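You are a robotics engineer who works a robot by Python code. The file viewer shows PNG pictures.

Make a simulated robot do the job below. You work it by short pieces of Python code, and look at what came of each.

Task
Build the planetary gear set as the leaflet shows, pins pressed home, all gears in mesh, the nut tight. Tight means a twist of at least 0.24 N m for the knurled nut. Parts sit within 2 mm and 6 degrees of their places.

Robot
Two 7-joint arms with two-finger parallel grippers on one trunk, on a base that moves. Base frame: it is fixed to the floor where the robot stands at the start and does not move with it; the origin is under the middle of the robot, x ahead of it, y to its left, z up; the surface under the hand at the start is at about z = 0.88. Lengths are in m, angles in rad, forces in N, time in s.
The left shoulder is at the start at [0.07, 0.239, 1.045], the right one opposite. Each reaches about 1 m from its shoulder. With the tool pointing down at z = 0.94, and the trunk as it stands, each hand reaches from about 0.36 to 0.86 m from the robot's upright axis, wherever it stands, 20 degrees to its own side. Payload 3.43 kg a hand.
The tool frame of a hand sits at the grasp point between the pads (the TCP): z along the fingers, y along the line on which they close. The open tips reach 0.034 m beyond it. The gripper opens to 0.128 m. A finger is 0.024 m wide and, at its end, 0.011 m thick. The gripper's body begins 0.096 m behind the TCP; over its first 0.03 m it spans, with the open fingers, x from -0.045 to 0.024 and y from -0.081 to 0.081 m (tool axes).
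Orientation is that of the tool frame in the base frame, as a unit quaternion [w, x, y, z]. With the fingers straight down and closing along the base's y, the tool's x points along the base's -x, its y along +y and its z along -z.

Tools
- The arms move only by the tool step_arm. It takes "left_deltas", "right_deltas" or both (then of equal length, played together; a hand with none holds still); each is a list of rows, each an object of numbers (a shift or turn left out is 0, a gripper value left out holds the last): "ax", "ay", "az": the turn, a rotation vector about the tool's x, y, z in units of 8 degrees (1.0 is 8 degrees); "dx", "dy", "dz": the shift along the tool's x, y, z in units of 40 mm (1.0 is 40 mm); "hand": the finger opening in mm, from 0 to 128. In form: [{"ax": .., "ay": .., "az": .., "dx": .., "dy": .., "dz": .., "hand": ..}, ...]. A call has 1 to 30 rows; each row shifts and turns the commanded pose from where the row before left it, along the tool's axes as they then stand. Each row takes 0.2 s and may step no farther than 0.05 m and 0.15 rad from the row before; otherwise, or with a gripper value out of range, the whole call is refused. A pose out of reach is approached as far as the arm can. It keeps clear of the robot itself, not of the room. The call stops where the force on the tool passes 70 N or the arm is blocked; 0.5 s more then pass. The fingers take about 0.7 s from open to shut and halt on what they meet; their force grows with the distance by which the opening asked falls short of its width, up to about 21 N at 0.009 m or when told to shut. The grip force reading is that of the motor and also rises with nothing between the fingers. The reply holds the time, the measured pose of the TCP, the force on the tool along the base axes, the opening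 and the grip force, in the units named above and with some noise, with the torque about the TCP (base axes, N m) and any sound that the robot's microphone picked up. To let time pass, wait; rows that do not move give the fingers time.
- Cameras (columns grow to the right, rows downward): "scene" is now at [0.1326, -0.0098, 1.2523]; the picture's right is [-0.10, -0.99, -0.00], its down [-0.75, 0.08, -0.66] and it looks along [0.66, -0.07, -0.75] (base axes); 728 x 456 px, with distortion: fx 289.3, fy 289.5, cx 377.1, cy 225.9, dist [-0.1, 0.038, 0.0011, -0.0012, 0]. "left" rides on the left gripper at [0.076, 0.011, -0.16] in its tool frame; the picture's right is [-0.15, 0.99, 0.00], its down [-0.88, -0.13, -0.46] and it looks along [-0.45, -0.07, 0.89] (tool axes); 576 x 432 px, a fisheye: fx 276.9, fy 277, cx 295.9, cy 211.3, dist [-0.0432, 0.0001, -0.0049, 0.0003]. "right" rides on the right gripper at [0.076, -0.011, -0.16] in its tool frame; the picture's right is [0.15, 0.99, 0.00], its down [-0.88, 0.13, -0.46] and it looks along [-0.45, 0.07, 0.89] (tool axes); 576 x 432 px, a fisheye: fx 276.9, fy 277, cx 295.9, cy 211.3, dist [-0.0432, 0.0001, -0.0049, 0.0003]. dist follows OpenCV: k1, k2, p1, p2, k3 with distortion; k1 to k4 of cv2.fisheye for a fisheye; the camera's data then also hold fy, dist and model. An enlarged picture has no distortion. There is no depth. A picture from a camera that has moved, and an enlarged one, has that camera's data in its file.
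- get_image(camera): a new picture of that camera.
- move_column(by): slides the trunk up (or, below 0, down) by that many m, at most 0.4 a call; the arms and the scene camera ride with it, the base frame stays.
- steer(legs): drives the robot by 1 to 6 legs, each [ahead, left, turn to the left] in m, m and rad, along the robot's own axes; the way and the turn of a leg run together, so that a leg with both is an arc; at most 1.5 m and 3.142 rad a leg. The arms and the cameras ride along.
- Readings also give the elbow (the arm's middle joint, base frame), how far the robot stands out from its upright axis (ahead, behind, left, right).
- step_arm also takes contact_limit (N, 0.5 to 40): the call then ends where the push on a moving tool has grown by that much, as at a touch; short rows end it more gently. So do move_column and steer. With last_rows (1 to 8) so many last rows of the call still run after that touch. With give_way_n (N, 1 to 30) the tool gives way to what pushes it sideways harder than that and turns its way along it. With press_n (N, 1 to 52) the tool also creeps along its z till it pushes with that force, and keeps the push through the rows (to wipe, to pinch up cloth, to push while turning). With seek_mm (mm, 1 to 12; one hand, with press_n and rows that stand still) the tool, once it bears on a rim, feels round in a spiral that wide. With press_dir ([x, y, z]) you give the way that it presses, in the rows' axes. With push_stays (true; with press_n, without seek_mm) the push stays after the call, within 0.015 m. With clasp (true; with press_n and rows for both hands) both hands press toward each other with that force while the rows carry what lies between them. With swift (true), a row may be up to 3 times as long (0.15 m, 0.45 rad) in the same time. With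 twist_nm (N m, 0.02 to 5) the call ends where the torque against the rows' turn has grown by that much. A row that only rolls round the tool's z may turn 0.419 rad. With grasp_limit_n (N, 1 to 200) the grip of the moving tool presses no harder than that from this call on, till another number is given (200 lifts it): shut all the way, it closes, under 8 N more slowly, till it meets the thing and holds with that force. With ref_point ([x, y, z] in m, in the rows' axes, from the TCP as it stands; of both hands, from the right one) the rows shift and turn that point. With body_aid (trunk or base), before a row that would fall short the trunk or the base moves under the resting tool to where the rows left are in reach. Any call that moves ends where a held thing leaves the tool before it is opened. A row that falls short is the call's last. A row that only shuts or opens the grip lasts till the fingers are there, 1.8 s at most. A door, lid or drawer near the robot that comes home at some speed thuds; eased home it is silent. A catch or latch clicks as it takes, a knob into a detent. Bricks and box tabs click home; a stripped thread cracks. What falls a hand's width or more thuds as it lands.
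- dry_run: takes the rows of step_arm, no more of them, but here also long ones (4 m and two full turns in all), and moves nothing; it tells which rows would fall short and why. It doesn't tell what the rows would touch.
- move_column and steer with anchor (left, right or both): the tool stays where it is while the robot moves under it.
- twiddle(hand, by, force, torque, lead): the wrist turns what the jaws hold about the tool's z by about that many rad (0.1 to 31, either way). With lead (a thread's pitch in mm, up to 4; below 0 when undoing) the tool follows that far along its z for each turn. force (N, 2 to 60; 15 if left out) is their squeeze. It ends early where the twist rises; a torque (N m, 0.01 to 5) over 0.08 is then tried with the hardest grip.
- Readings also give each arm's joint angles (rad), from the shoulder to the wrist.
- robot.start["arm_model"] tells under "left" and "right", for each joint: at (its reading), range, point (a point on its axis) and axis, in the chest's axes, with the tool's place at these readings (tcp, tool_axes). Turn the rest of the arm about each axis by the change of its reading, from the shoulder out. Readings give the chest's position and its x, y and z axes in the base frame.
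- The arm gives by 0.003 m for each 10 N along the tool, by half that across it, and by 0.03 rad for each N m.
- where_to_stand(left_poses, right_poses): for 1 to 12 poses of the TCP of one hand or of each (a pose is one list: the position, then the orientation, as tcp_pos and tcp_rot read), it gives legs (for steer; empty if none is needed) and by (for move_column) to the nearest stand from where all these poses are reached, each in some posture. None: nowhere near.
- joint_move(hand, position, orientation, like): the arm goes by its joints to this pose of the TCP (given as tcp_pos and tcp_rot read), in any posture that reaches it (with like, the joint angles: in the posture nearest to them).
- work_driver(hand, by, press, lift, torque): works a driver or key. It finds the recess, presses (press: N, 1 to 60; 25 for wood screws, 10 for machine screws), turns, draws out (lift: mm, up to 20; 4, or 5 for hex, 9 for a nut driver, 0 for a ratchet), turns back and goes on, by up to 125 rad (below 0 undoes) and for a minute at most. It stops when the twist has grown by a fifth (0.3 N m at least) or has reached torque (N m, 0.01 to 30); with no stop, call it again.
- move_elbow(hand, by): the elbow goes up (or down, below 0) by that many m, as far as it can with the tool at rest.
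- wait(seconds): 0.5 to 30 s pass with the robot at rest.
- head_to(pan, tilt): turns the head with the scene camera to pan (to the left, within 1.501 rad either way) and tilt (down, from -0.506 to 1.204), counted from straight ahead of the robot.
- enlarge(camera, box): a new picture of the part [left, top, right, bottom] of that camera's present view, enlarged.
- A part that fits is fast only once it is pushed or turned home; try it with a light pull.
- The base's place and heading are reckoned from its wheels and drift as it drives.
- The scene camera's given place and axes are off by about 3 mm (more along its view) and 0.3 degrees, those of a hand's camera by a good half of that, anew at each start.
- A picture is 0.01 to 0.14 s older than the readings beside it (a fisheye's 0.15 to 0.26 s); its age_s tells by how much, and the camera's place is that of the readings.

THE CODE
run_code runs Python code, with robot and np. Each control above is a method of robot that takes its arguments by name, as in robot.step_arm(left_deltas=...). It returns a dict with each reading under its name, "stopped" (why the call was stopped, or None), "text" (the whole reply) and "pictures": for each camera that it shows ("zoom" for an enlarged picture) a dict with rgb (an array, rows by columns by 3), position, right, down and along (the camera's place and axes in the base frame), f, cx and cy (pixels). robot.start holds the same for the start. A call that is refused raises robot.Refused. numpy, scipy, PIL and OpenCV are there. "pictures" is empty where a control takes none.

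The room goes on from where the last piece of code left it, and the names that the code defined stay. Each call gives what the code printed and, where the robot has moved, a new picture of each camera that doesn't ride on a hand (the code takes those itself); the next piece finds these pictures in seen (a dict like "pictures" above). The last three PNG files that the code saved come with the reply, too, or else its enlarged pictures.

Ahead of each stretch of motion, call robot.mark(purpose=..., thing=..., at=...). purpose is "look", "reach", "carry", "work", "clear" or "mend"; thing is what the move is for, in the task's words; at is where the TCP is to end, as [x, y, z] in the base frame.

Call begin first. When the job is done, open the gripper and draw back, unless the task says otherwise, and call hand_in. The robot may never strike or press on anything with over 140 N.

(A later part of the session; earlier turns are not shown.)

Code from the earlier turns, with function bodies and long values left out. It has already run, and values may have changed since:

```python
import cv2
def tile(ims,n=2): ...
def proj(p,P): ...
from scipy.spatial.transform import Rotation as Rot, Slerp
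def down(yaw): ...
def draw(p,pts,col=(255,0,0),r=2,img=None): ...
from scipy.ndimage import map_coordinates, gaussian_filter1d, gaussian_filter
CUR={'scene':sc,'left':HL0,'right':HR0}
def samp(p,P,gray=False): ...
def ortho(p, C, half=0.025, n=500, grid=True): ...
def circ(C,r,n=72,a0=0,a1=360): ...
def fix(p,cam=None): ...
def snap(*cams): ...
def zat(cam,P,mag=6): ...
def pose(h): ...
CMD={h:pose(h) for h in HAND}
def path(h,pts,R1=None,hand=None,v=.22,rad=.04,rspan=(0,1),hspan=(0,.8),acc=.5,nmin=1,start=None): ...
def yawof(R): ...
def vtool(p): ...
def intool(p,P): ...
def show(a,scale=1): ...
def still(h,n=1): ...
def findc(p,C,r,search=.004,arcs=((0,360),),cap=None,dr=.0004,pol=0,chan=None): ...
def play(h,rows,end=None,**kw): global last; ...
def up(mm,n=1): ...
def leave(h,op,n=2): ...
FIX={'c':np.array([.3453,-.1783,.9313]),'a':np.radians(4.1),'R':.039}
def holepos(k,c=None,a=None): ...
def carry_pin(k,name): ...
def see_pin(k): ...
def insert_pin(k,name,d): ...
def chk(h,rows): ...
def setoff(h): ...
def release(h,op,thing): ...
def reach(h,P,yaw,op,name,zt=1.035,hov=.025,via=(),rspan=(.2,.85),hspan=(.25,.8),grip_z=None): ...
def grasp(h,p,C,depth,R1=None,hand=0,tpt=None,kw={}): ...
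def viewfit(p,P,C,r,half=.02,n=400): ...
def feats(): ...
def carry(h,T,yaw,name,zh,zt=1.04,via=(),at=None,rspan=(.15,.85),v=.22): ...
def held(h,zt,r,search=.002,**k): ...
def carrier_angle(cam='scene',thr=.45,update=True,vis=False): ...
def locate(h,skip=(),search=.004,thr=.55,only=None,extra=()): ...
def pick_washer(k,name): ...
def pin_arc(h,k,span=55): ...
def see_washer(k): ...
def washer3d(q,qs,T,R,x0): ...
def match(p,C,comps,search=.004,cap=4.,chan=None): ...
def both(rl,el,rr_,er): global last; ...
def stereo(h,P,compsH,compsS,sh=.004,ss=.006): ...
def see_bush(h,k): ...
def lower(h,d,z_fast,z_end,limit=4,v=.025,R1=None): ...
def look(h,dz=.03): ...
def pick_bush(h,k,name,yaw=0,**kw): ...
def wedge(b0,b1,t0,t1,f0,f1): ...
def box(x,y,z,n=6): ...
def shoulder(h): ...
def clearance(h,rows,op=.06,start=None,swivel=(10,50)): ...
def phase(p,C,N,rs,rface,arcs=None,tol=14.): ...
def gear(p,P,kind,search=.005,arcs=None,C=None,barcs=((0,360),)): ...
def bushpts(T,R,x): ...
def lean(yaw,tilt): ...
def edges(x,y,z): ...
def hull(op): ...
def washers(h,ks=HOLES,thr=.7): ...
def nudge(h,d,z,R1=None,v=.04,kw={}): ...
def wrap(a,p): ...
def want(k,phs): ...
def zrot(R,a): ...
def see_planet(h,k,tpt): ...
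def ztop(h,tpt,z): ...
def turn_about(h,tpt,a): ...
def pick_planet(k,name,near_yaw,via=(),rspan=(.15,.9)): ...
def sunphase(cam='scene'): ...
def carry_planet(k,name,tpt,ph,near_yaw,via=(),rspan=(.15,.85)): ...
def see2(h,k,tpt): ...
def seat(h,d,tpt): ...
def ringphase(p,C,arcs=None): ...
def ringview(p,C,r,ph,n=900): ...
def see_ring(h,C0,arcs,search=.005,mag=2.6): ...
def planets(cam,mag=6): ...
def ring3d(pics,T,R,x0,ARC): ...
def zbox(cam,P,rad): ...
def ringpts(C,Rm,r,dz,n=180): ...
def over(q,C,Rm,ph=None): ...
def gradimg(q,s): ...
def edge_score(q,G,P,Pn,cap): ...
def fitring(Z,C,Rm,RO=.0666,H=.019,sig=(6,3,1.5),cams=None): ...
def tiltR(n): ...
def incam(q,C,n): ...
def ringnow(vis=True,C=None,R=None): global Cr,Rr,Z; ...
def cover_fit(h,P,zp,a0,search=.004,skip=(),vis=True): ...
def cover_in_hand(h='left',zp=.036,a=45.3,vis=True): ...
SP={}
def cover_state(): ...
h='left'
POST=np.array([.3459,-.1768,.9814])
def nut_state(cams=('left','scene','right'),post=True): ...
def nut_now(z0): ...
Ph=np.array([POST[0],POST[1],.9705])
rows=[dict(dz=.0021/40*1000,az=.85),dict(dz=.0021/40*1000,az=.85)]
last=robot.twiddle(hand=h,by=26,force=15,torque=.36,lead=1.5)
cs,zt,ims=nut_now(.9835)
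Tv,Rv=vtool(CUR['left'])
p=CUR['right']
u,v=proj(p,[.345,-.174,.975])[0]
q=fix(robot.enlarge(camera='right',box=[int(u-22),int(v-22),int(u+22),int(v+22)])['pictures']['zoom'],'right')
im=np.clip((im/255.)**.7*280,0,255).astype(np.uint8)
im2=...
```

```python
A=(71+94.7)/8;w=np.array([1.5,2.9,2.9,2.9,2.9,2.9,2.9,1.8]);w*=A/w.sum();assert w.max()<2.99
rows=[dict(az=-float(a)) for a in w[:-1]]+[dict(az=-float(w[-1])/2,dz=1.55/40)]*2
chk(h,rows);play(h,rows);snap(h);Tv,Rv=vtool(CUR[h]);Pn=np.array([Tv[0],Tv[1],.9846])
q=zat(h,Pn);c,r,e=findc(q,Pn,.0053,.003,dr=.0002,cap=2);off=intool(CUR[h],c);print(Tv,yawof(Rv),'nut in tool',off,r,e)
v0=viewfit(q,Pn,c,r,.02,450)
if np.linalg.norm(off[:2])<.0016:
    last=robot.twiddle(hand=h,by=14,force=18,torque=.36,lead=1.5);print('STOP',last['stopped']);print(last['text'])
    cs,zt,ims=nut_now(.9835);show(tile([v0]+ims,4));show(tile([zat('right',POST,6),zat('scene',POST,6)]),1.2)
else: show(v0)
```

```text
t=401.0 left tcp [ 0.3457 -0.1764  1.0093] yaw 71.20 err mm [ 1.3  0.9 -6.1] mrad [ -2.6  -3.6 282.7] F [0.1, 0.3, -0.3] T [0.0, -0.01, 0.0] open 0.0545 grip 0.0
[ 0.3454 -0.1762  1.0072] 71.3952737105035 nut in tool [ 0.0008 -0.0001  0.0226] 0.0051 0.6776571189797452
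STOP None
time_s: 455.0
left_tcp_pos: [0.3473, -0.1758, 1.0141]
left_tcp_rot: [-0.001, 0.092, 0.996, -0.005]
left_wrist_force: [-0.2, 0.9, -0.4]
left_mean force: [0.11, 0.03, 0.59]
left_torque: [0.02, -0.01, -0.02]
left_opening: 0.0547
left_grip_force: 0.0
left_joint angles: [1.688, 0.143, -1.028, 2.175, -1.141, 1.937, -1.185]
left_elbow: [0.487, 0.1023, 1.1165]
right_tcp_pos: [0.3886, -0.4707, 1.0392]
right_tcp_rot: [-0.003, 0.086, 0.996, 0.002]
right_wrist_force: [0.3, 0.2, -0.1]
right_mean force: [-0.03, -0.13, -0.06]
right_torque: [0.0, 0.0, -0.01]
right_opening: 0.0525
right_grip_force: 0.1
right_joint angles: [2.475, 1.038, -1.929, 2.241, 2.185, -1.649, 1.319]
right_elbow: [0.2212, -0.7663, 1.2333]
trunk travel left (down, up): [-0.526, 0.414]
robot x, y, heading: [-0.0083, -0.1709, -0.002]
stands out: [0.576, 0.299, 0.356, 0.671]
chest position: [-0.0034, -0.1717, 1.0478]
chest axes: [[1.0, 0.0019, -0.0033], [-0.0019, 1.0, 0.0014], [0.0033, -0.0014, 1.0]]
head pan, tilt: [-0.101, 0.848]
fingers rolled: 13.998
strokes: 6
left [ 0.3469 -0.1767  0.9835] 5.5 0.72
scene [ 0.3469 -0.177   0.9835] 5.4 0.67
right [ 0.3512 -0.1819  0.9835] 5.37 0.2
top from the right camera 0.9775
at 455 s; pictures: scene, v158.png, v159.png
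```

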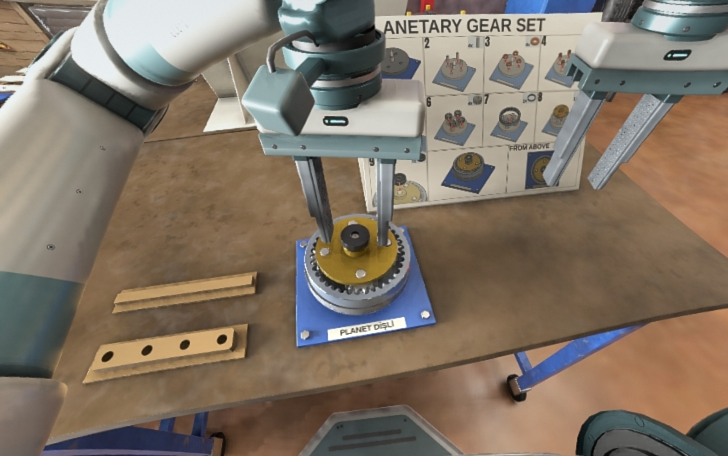

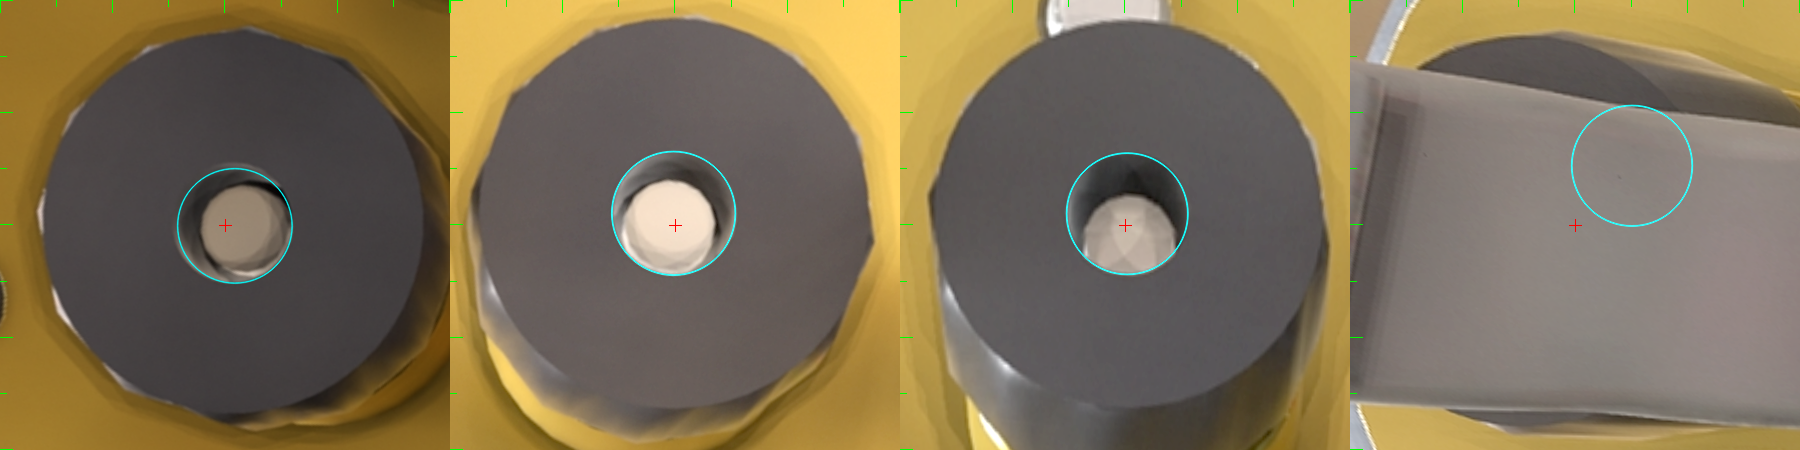

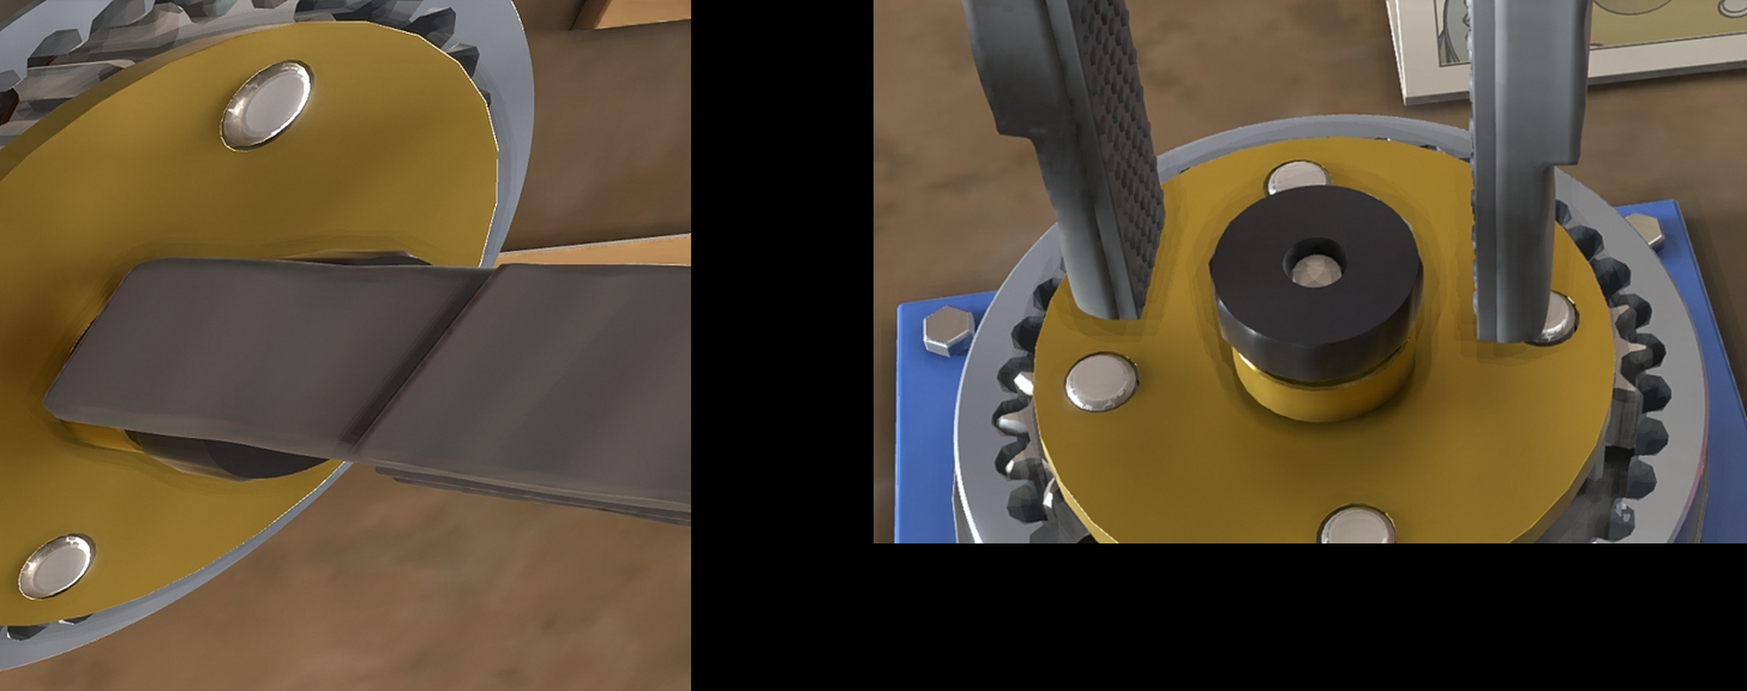

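```python
def nut_angle(cam,C,vis=False):
    q=zat(cam,C);t=np.radians(np.arange(0,360,.5));U=np.stack([np.cos(t),np.sin(t),0*t],1);rs=np.arange(.0160,.0195,.00005)
    v=samp(q,np.array(C)+U[:,None,:]*rs[None,:,None]);g=v[...,0]-v[...,2];g=gaussian_filter(g,(1,1.5),order=(0,1));r=rs[g.argmax(1)]
    a=np.arctan2(*(np.array(C)-q['position'])[[1,0]]);w=np.cos(t-a)>.45
    r=r-gaussian_filter1d(r,30,mode='wrap');z=(w*r*np.exp(12j*t)).sum()/w.sum();return wrap(np.degrees(np.angle(z))/12,30),abs(z)*1000
snap(h,'scene');Tv,Rv=vtool(CUR[h]);Cn=cs['left'].copy();print(Tv,yawof(Rv))
print('vertex angle',nut_angle(h,Cn),nut_angle('scene',cs['scene']));a_before=nut_angle('scene',cs['scene'])[0]
Cn=Cn+(CUR[h]['position']-Cn)*(.9845-Cn[2])/(CUR[h]['position'][2]-Cn[2])
CMD[h]=(Tv.copy(),down(yawof(Rv)))
rows,end=path(h,[[Cn[0],Cn[1],1.0080]],10.5,v=.03,nmin=3);print(end[0]-Tv)
play(h,rows+still(h),end);snap(h);Tv,Rv=vtool(CUR[h]);print(Tv,yawof(Rv))
play(h,[dict(hand=0.)],grasp_limit_n=200);snap(h,'scene');print(vtool(CUR[h])[0])
show(tile([zat(h,Cn,5),zat('scene',Cn)]),1.3)
```

```text
[ 0.3472 -0.1761  1.0146] -10.630550134678053
vertex angle (np.float64(-7.157254225300182), np.float64(0.09297475528024597)) (np.float64(-8.435068659666943), np.float64(0.14366547901235954))
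[-0.0006 -0.0005 -0.0066]
t=456.5 left tcp [ 0.3474 -0.1768  1.0073] yaw 10.21 err mm [ 0.83 -0.26 -0.7 ] mrad [-14.3   2.7  -5. ] F [-0.2, 0.2, -0.1] T [-0.04, -0.02, -0.01] open 0.0547 grip 0.0
[ 0.3472 -0.1764  1.0069] 10.430852250550593
t=457.1 left tcp [ 0.3461 -0.1746  1.0072] yaw 10.44 err mm [-0.47  1.94 -0.8 ] mrad [-8.3  3.3 -1. ] F [-1.2, 1.0, -0.2] T [0.08, 0.03, 0.02] open 0.0351 grip 21.4
[ 0.3471 -0.1763  1.007 ]
at 457 s; pictures: scene, v160.png
```

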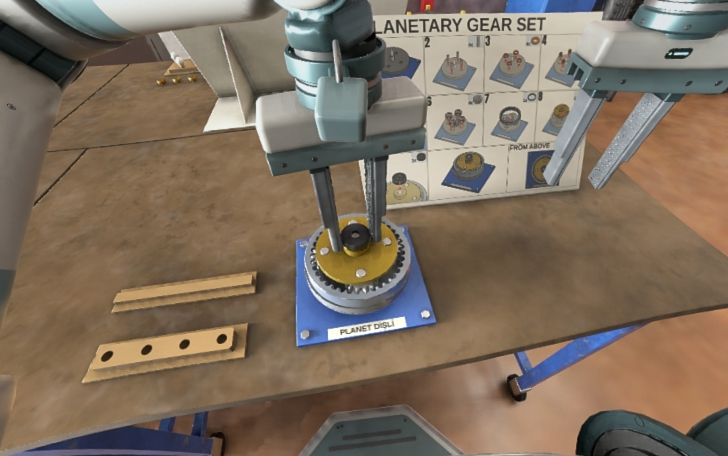

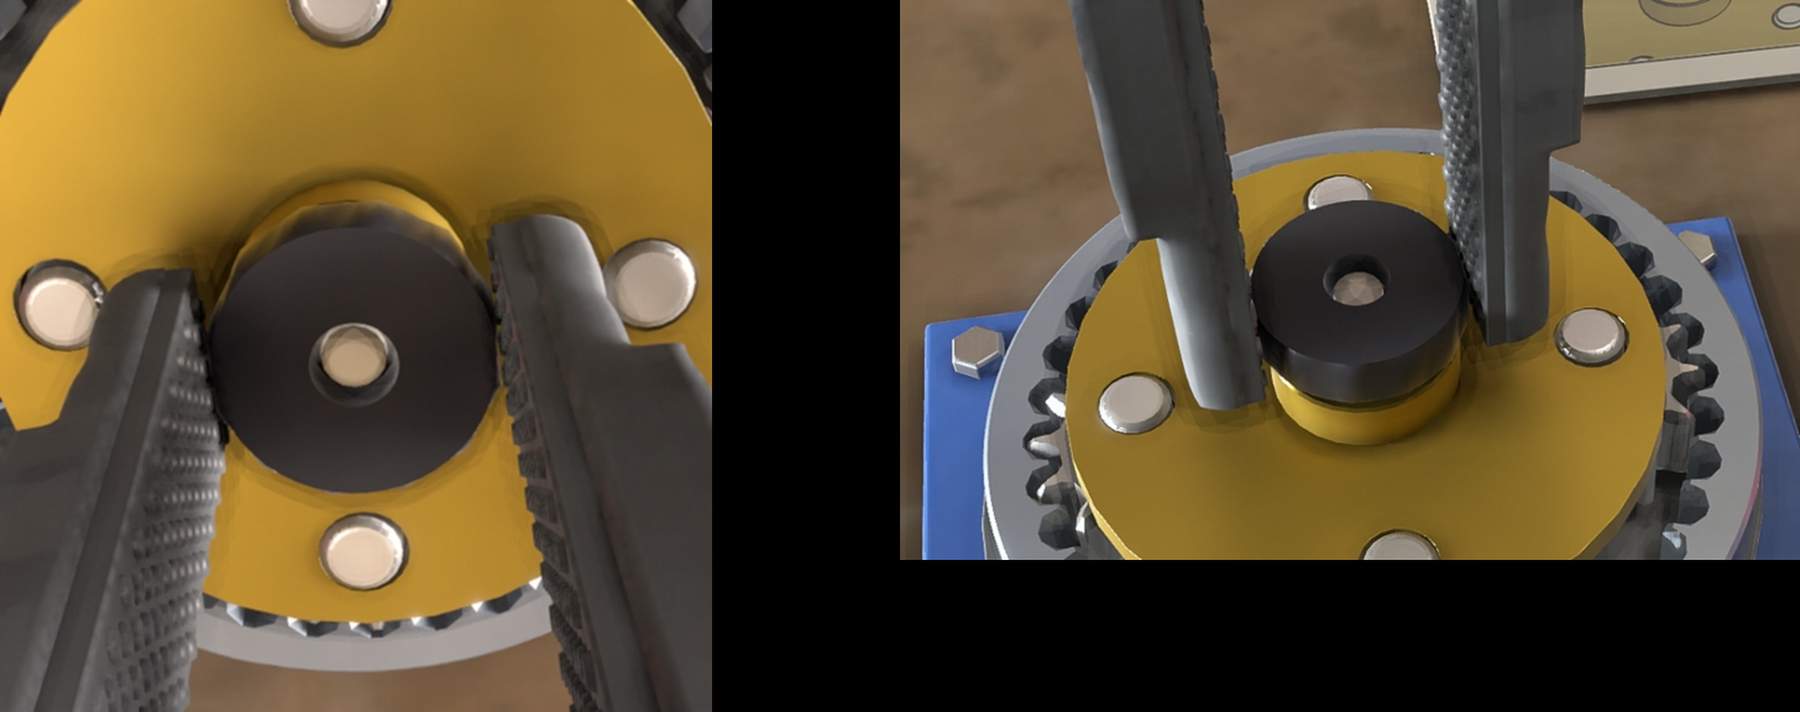

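```python
last=robot.step_arm(left_deltas=[dict(az=1.5/8)]*16,twist_nm=.33);print(last['stopped']);print(last['text'][:420])
snap(h,'scene');Tv,Rv=vtool(CUR[h]);print(Tv,yawof(Rv))
cs,zt,ims=nut_now(.9845);print('vertex angle',nut_angle('scene',cs['scene']),nut_angle('left',cs['left']),'before',a_before);show(tile(ims,3),1.3)
```

```text
stopped in row 14 (left hand): the torque grew by the amount asked; the commanded pose is now the measured one
time_s: 461.3
left_tcp_pos: [0.3461, -0.1747, 1.0076]
left_tcp_rot: [-0.003, 0.075, 0.997, -0.004]
left_wrist_force: [-0.1, 1.5, 0.8]
left_torque: [-0.03, 0.03, -0.16]
left_opening: 0.0345
left_grip_force: 21.0
left_joint angles: [1.885, 0.234, -1.248, 2.176, -1.093, 1.695, -1.265]
left_elbow: [0.4637, 0.1355, 1.1862]
right_tcp_pos: [0.3886, -0.4708, 1.0392]
right_tcp_rot: [-0.003, 0.086, 0.996, 0.002]
right_wrist_fo
[ 0.3459 -0.1765  1.0074] -8.451174620471058
left [ 0.3455 -0.1767  0.9845] 5.4 0.73
scene [ 0.3462 -0.177   0.9845] 5.33 0.65
right [ 0.3512 -0.1821  0.9845] 5.5 0.14
top from the right camera 0.9783
vertex angle (np.float64(-9.240063571164706), np.float64(0.15597994610413396)) (np.float64(-6.2227535965782295), np.float64(0.09264780319648819)) before -8.354459156742527
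at 461 s; pictures: scene, v161.png
```

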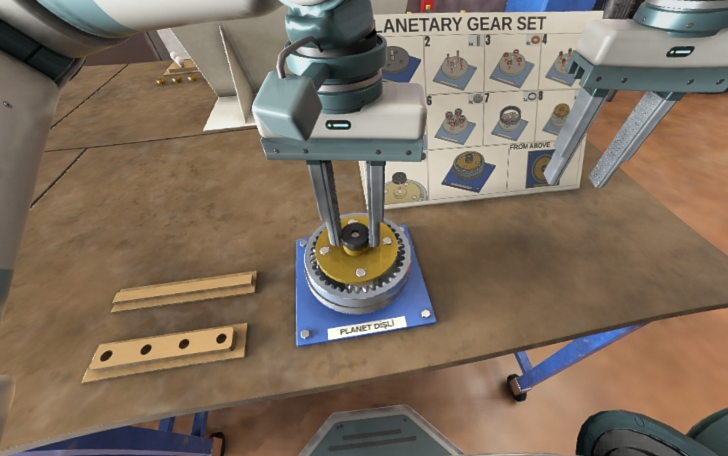

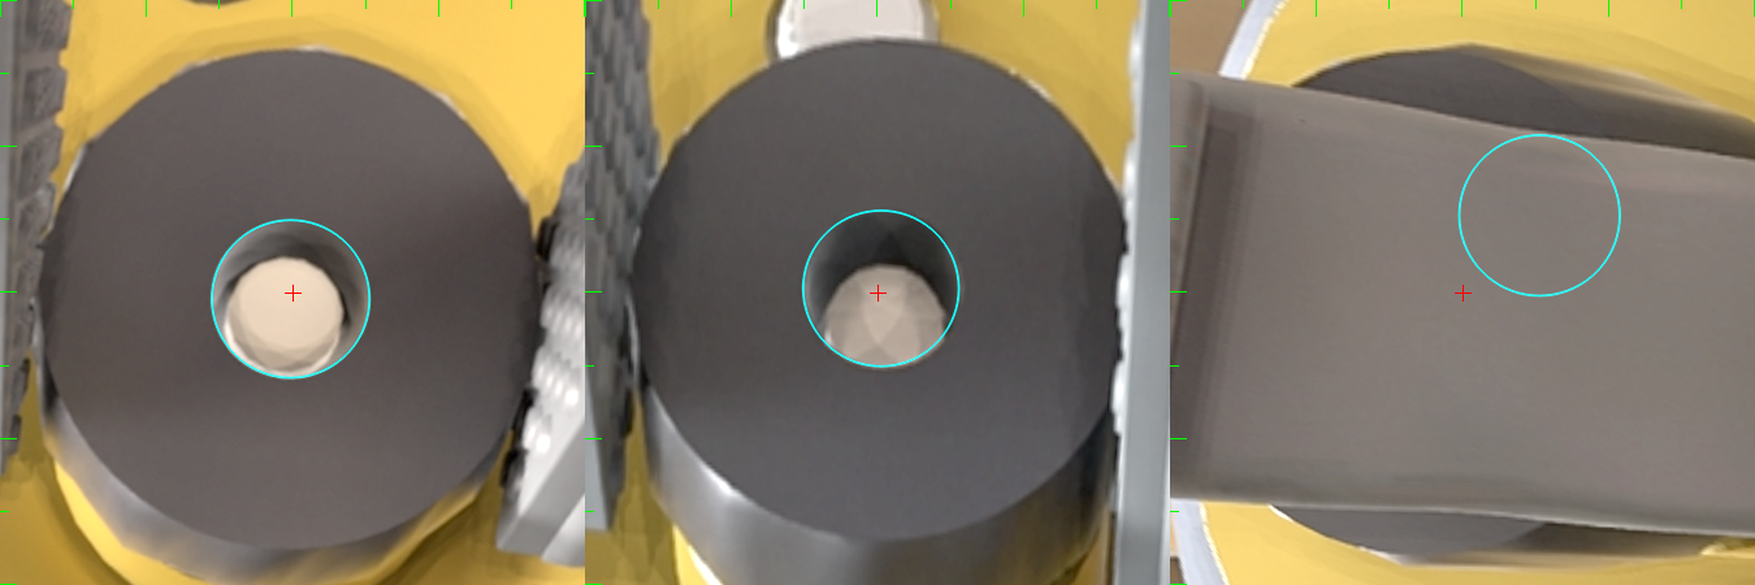

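```python
for i in range(6):
    last=robot.step_arm(left_deltas=[dict(az=2/8)]*2,twist_nm=.55)
    print(last['time_s'],'yaw',round(yawof(pose(h)[1]),1),'T',last['left_torque'],'F',last['left_wrist_force'],'open',last['left_opening'],last['stopped'])
    if last['stopped'] or last['left_torque'][2]>.36: break
cs,zt,ims=nut_now(.9845);print('vertex angle',nut_angle('scene',cs['scene']),nut_angle('left',cs['left']));show(tile(ims,3),1.3)
```

```text
462.0 yaw -11.4 T [-0.02, -0.02, 0.34] F [-0.1, -0.5, 0.1] open 0.0346 None
462.8 yaw -15.3 T [0.01, 0.01, 0.28] F [0.9, -0.8, 0.6] open 0.0351 None
463.5 yaw -19.6 T [0.0, 0.0, 0.2] F [-0.2, 0.0, -0.6] open 0.035 None
464.5 yaw -23.5 T [0.02, -0.03, 0.14] F [-0.4, -0.4, 0.7] open 0.035 None
465.5 yaw -27.8 T [-0.01, 0.02, 0.16] F [-0.9, -1.5, 0.5] open 0.0351 None
466.5 yaw -32.0 T [0.01, -0.06, 0.06] F [0.4, -1.1, -0.1] open 0.0349 None
left [ 0.3478 -0.1767  0.9845] 5.1 0.75
scene [ 0.3461 -0.1769  0.9845] 5.33 0.63
right [ 0.3457 -0.1738  0.9845] 5.1 0.35
top from the right camera 0.9846
vertex angle (np.float64(-11.573117051618164), np.float64(0.18231480160850008)) (np.float64(-9.058587804388209), np.float64(0.07513491992622316))
at 467 s; pictures: scene, v162.png
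```

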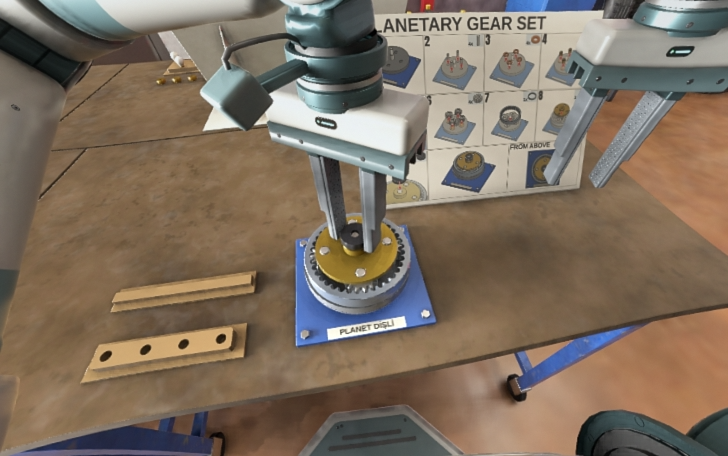

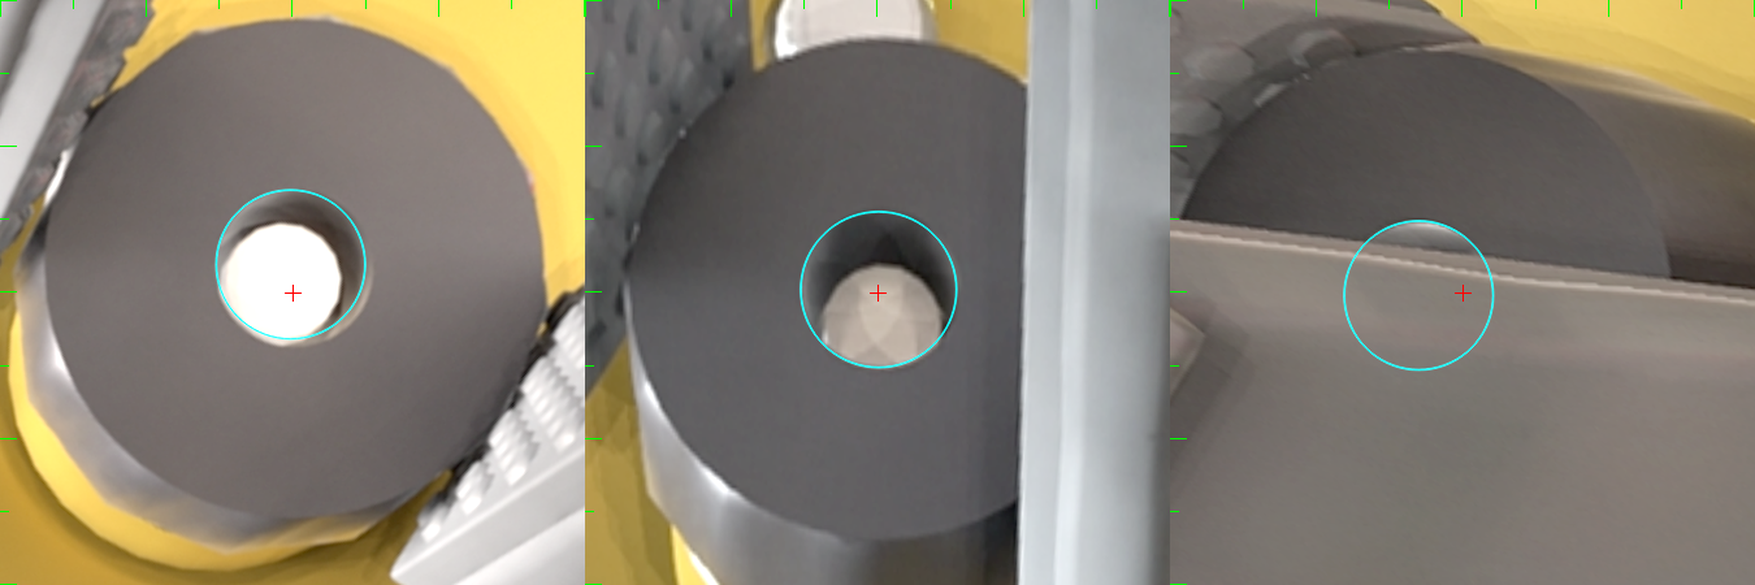

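```python
Tv,Rv=vtool(CUR[h]);CMD[h]=(Tv.copy(),down(yawof(Rv)))
robot.mark(purpose='clear',thing='knurled nut',at=[.40,.08,1.06])
play(h,leave(h,60))
rows,end=path(h,[[Tv[0],Tv[1],1.06],[.40,.08,1.06]],-10,rad=.03,rspan=(.25,.9),v=.2);chk(h,rows);clearance(h,rows)
play(h,rows+still(h),end);snap(h,'scene','right')
C=np.array([.346,-.177,.96])
show(zbox('scene',C,.085),2.2);p=CUR['right'];u,v=proj(p,C)[0]
show(fix(robot.enlarge(camera='right',box=[int(u-42),int(v-48),min(576,int(u+42)),int(v+48)])['pictures']['zoom'],'right'),2);show(CUR['scene'],2)
```

```text
t=467.1 left tcp [ 0.3462 -0.1756  1.0089] yaw -32.27 err mm [-2.15  1.63  1.4 ] mrad [-3.6  9.3 -3. ] F [0.2, 0.2, -0.3] T [0.0, 0.01, 0.04] open 0.0598 grip 0.2
clearance (hand, forearm) {'leaflet': array([0.142, 0.237]), 'board': array([0.368, 0.346])} shoulder-wrist 0.415 0.445
t=470.3 left tcp [0.3994 0.0795 1.0592] yaw -9.98 err mm [-0.6 -0.5 -0.8] mrad [-3.6  4.3  0.3] F [-1.0, 0.2, -0.6] T [0.01, 0.01, 0.03] open 0.0598 grip 0.1
at 470 s; pictures: scene, v163.png, v164.png, v165.png
```

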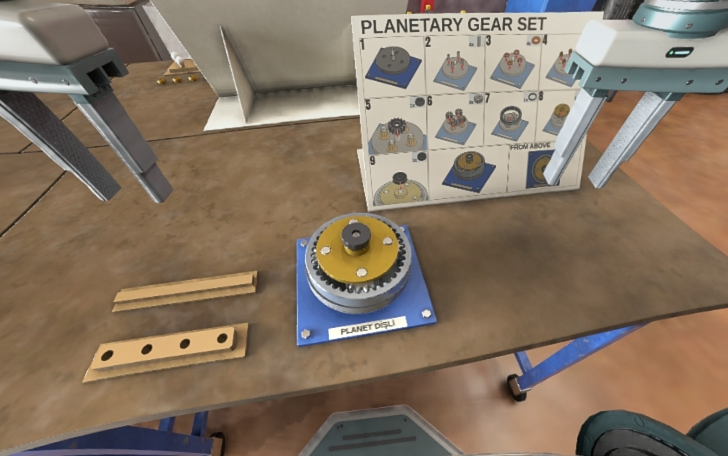

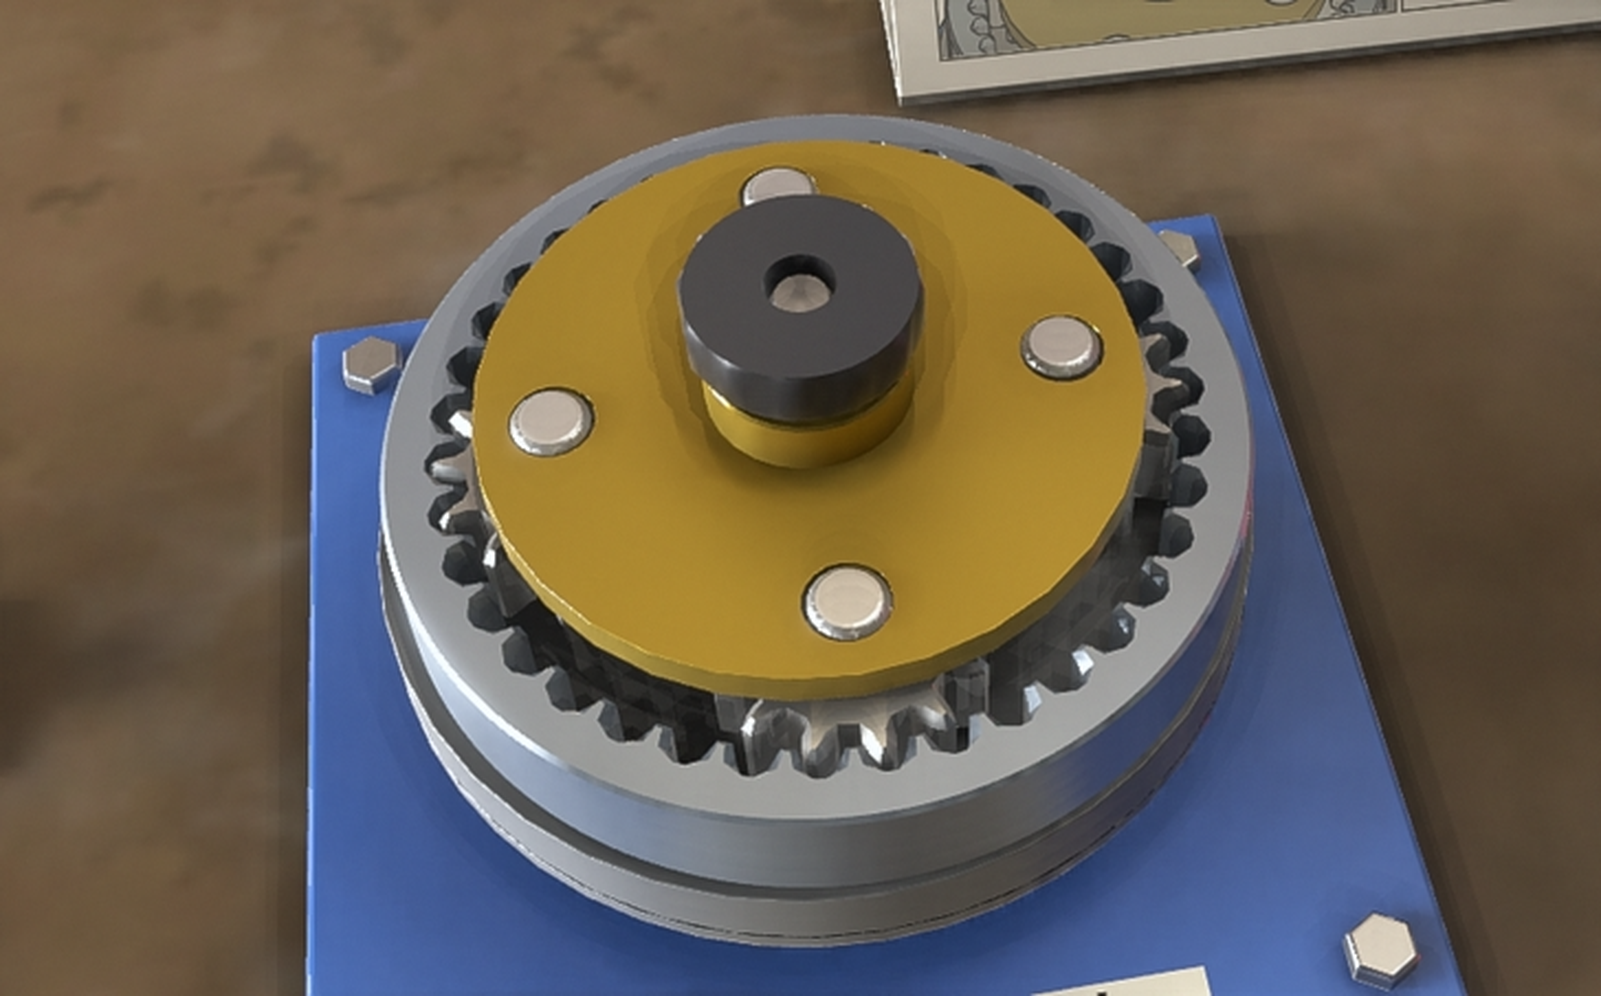

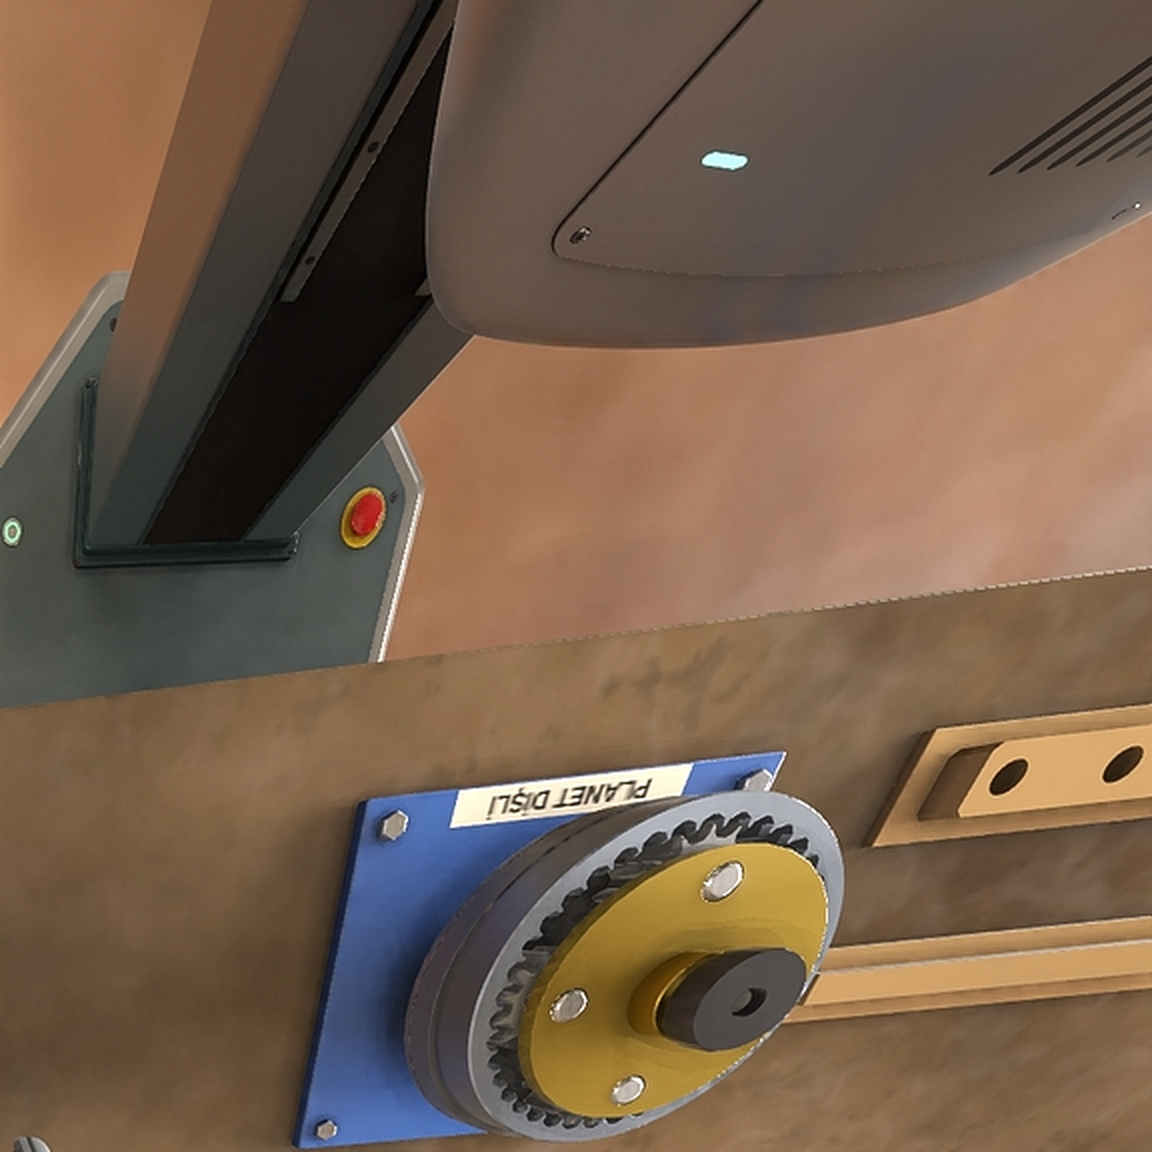

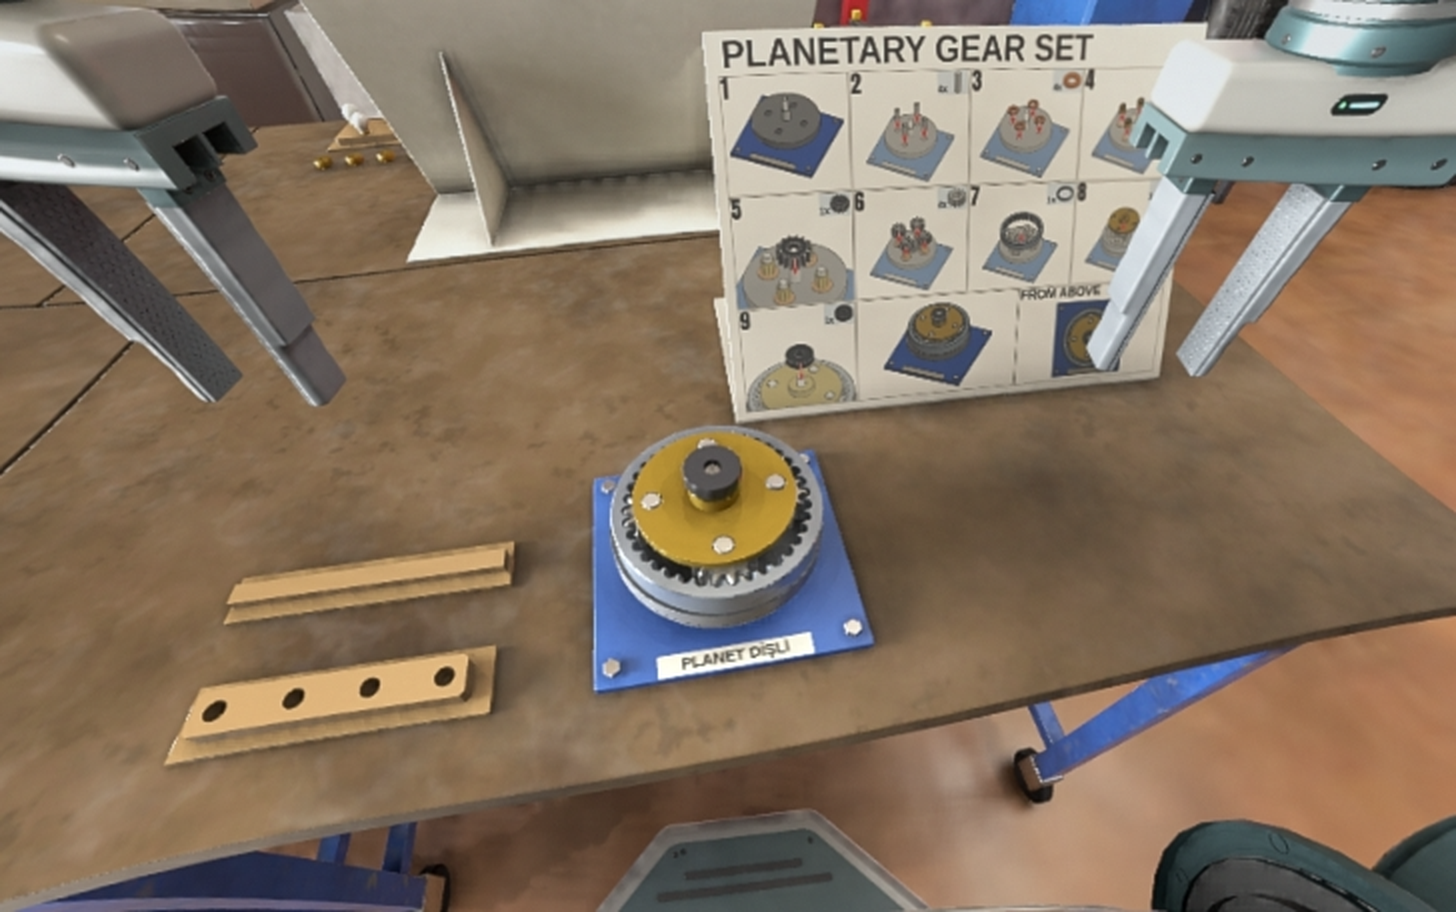

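```python
Rg=np.array([.346,-.177,.9503]);Z={c:zbox(c,Rg,.075) for c in ('scene',)}
Cs,r,e=findc(Z['scene'],Rg,.0666,.003,dr=.0005);print('ring',Cs,r,e)
Cr,Rr,_=fitring(Z,Cs,Rot.identity(),sig=(2,1.2));n=Rr.apply([0,0,1]);print('ring pose',Cr,'tilt',round(np.degrees(np.arccos(n[2])),2))
xs,ims=cover_fit('scene',FIX['c'],.9603,4.5,search=.002,skip=(0,))
Pn=np.array([.346,-.177,.9845]);c,r,e=findc(zat('scene',Pn),Pn,.0053,.003,dr=.0002,cap=2);print('nut',c,nut_angle('scene',c),'post earlier',SP['post'])
snap('left');show(zat('left',np.array([.346,-.177,.955]),3.5),1.5)
```

```text
ring [ 0.3458 -0.1783  0.9503] 0.06668333333333334 0.652590085806664
ring pose [ 0.343  -0.1784  0.9541] tilt 1.09
   1 [ 0.343  -0.1385  0.9603] 6.33 0.76
   2 [ 0.3069 -0.1803  0.9603] 6.53 0.74
   3 [ 0.349  -0.2164  0.9603] 6.53 0.72
  centre [ 0.346  -0.1774] angle 4.36 R 39.09 [ 0.01  0.08  0.07 -0.09 -0.08  0.01]
nut [ 0.3461 -0.1772  0.9845] (np.float64(-7.766922191615262), np.float64(0.1394806896393781)) post earlier [ 0.3463 -0.1771  0.9814]
at 470 s; pictures: v166.png
```

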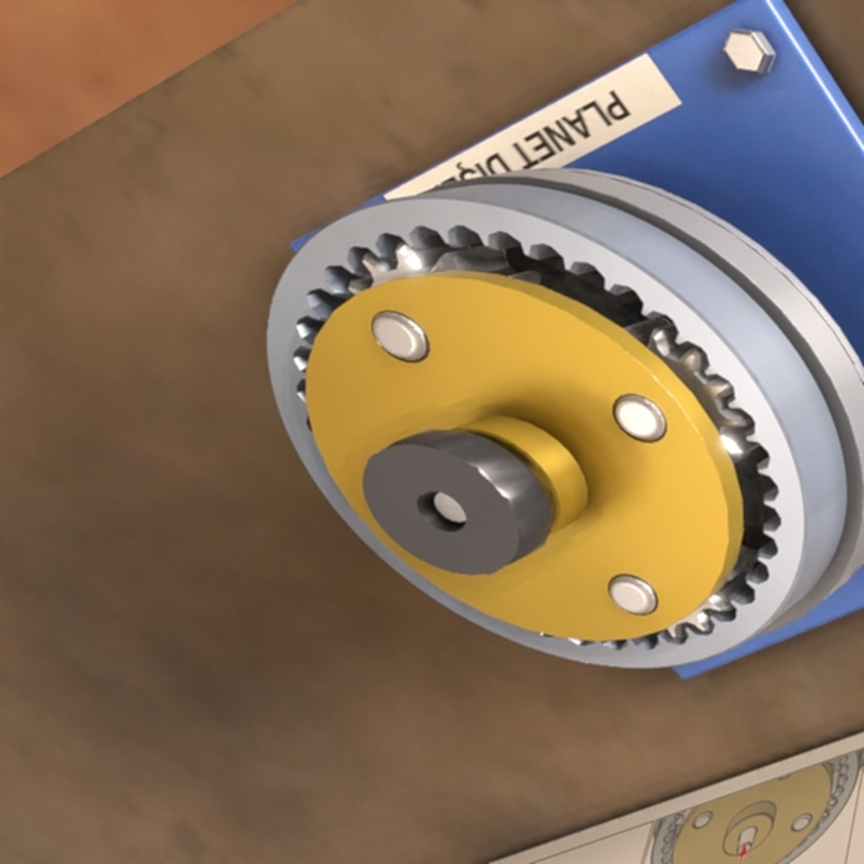

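```python
out=[]
for i in range(3):
    snap('scene');q=zat('scene',c);out.append(nut_angle('scene',c))
print(out)
ims=[]
for cam,Cc in (('scene',c),('left',None),('right',None)):
    q=zat(cam,Pn)
    if Cc is None: Cc=findc(q,Pn,.0053,.005,dr=.0002,cap=2)[0]
    im=ortho(q,Cc,.023,600);im=np.clip((im/255.)**.7*300,0,255).astype(np.uint8);k=599/2/.023
    for j in range(12):
        a=np.radians(-8+30*j);f=lambda r:(int(299.5-r*np.sin(a)*k),int(299.5-r*np.cos(a)*k));cv2.line(im,f(.014),f(.0168),(255,0,0),1,cv2.LINE_AA)
    ims.append(im);print(cam,Cc,nut_angle(cam,Cc))
show(tile(ims,3))
```

```text
[(np.float64(-7.464969067408572), np.float64(0.14226959373247347)), (np.float64(-7.328569383573622), np.float64(0.14565316062530048)), (np.float64(-7.323339028253511), np.float64(0.13709938142977746))]
scene [ 0.3461 -0.1772  0.9845] (np.float64(-7.4737327522526575), np.float64(0.1410447251748778))
left [ 0.3476 -0.1789  0.9845] (np.float64(-9.590423151961646), np.float64(0.009569131286318002))
right [ 0.3452 -0.1739  0.9845] (np.float64(-7.249193446659756), np.float64(0.022707636281460563))
at 470 s; pictures: v167.png
```

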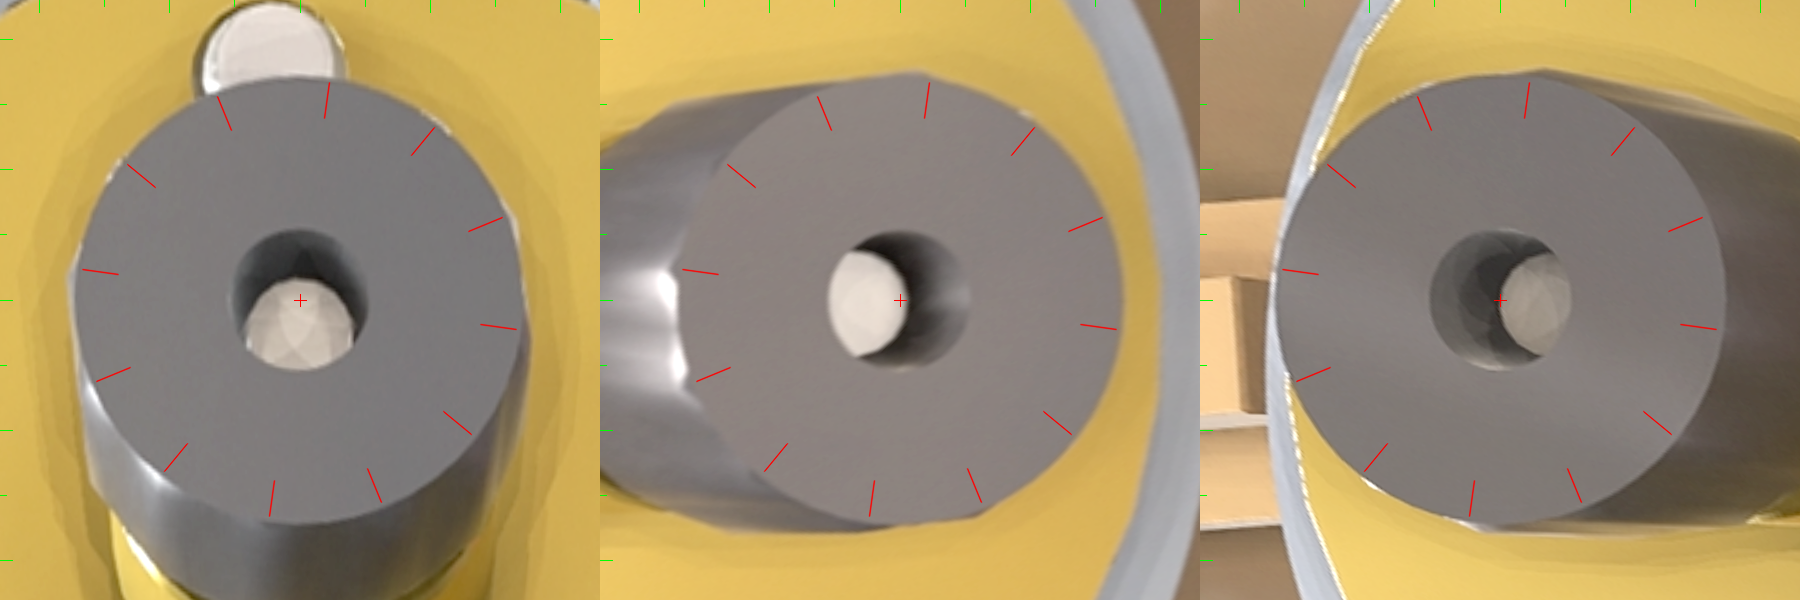

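Request:
hand_in()

```text
Handed in.
```

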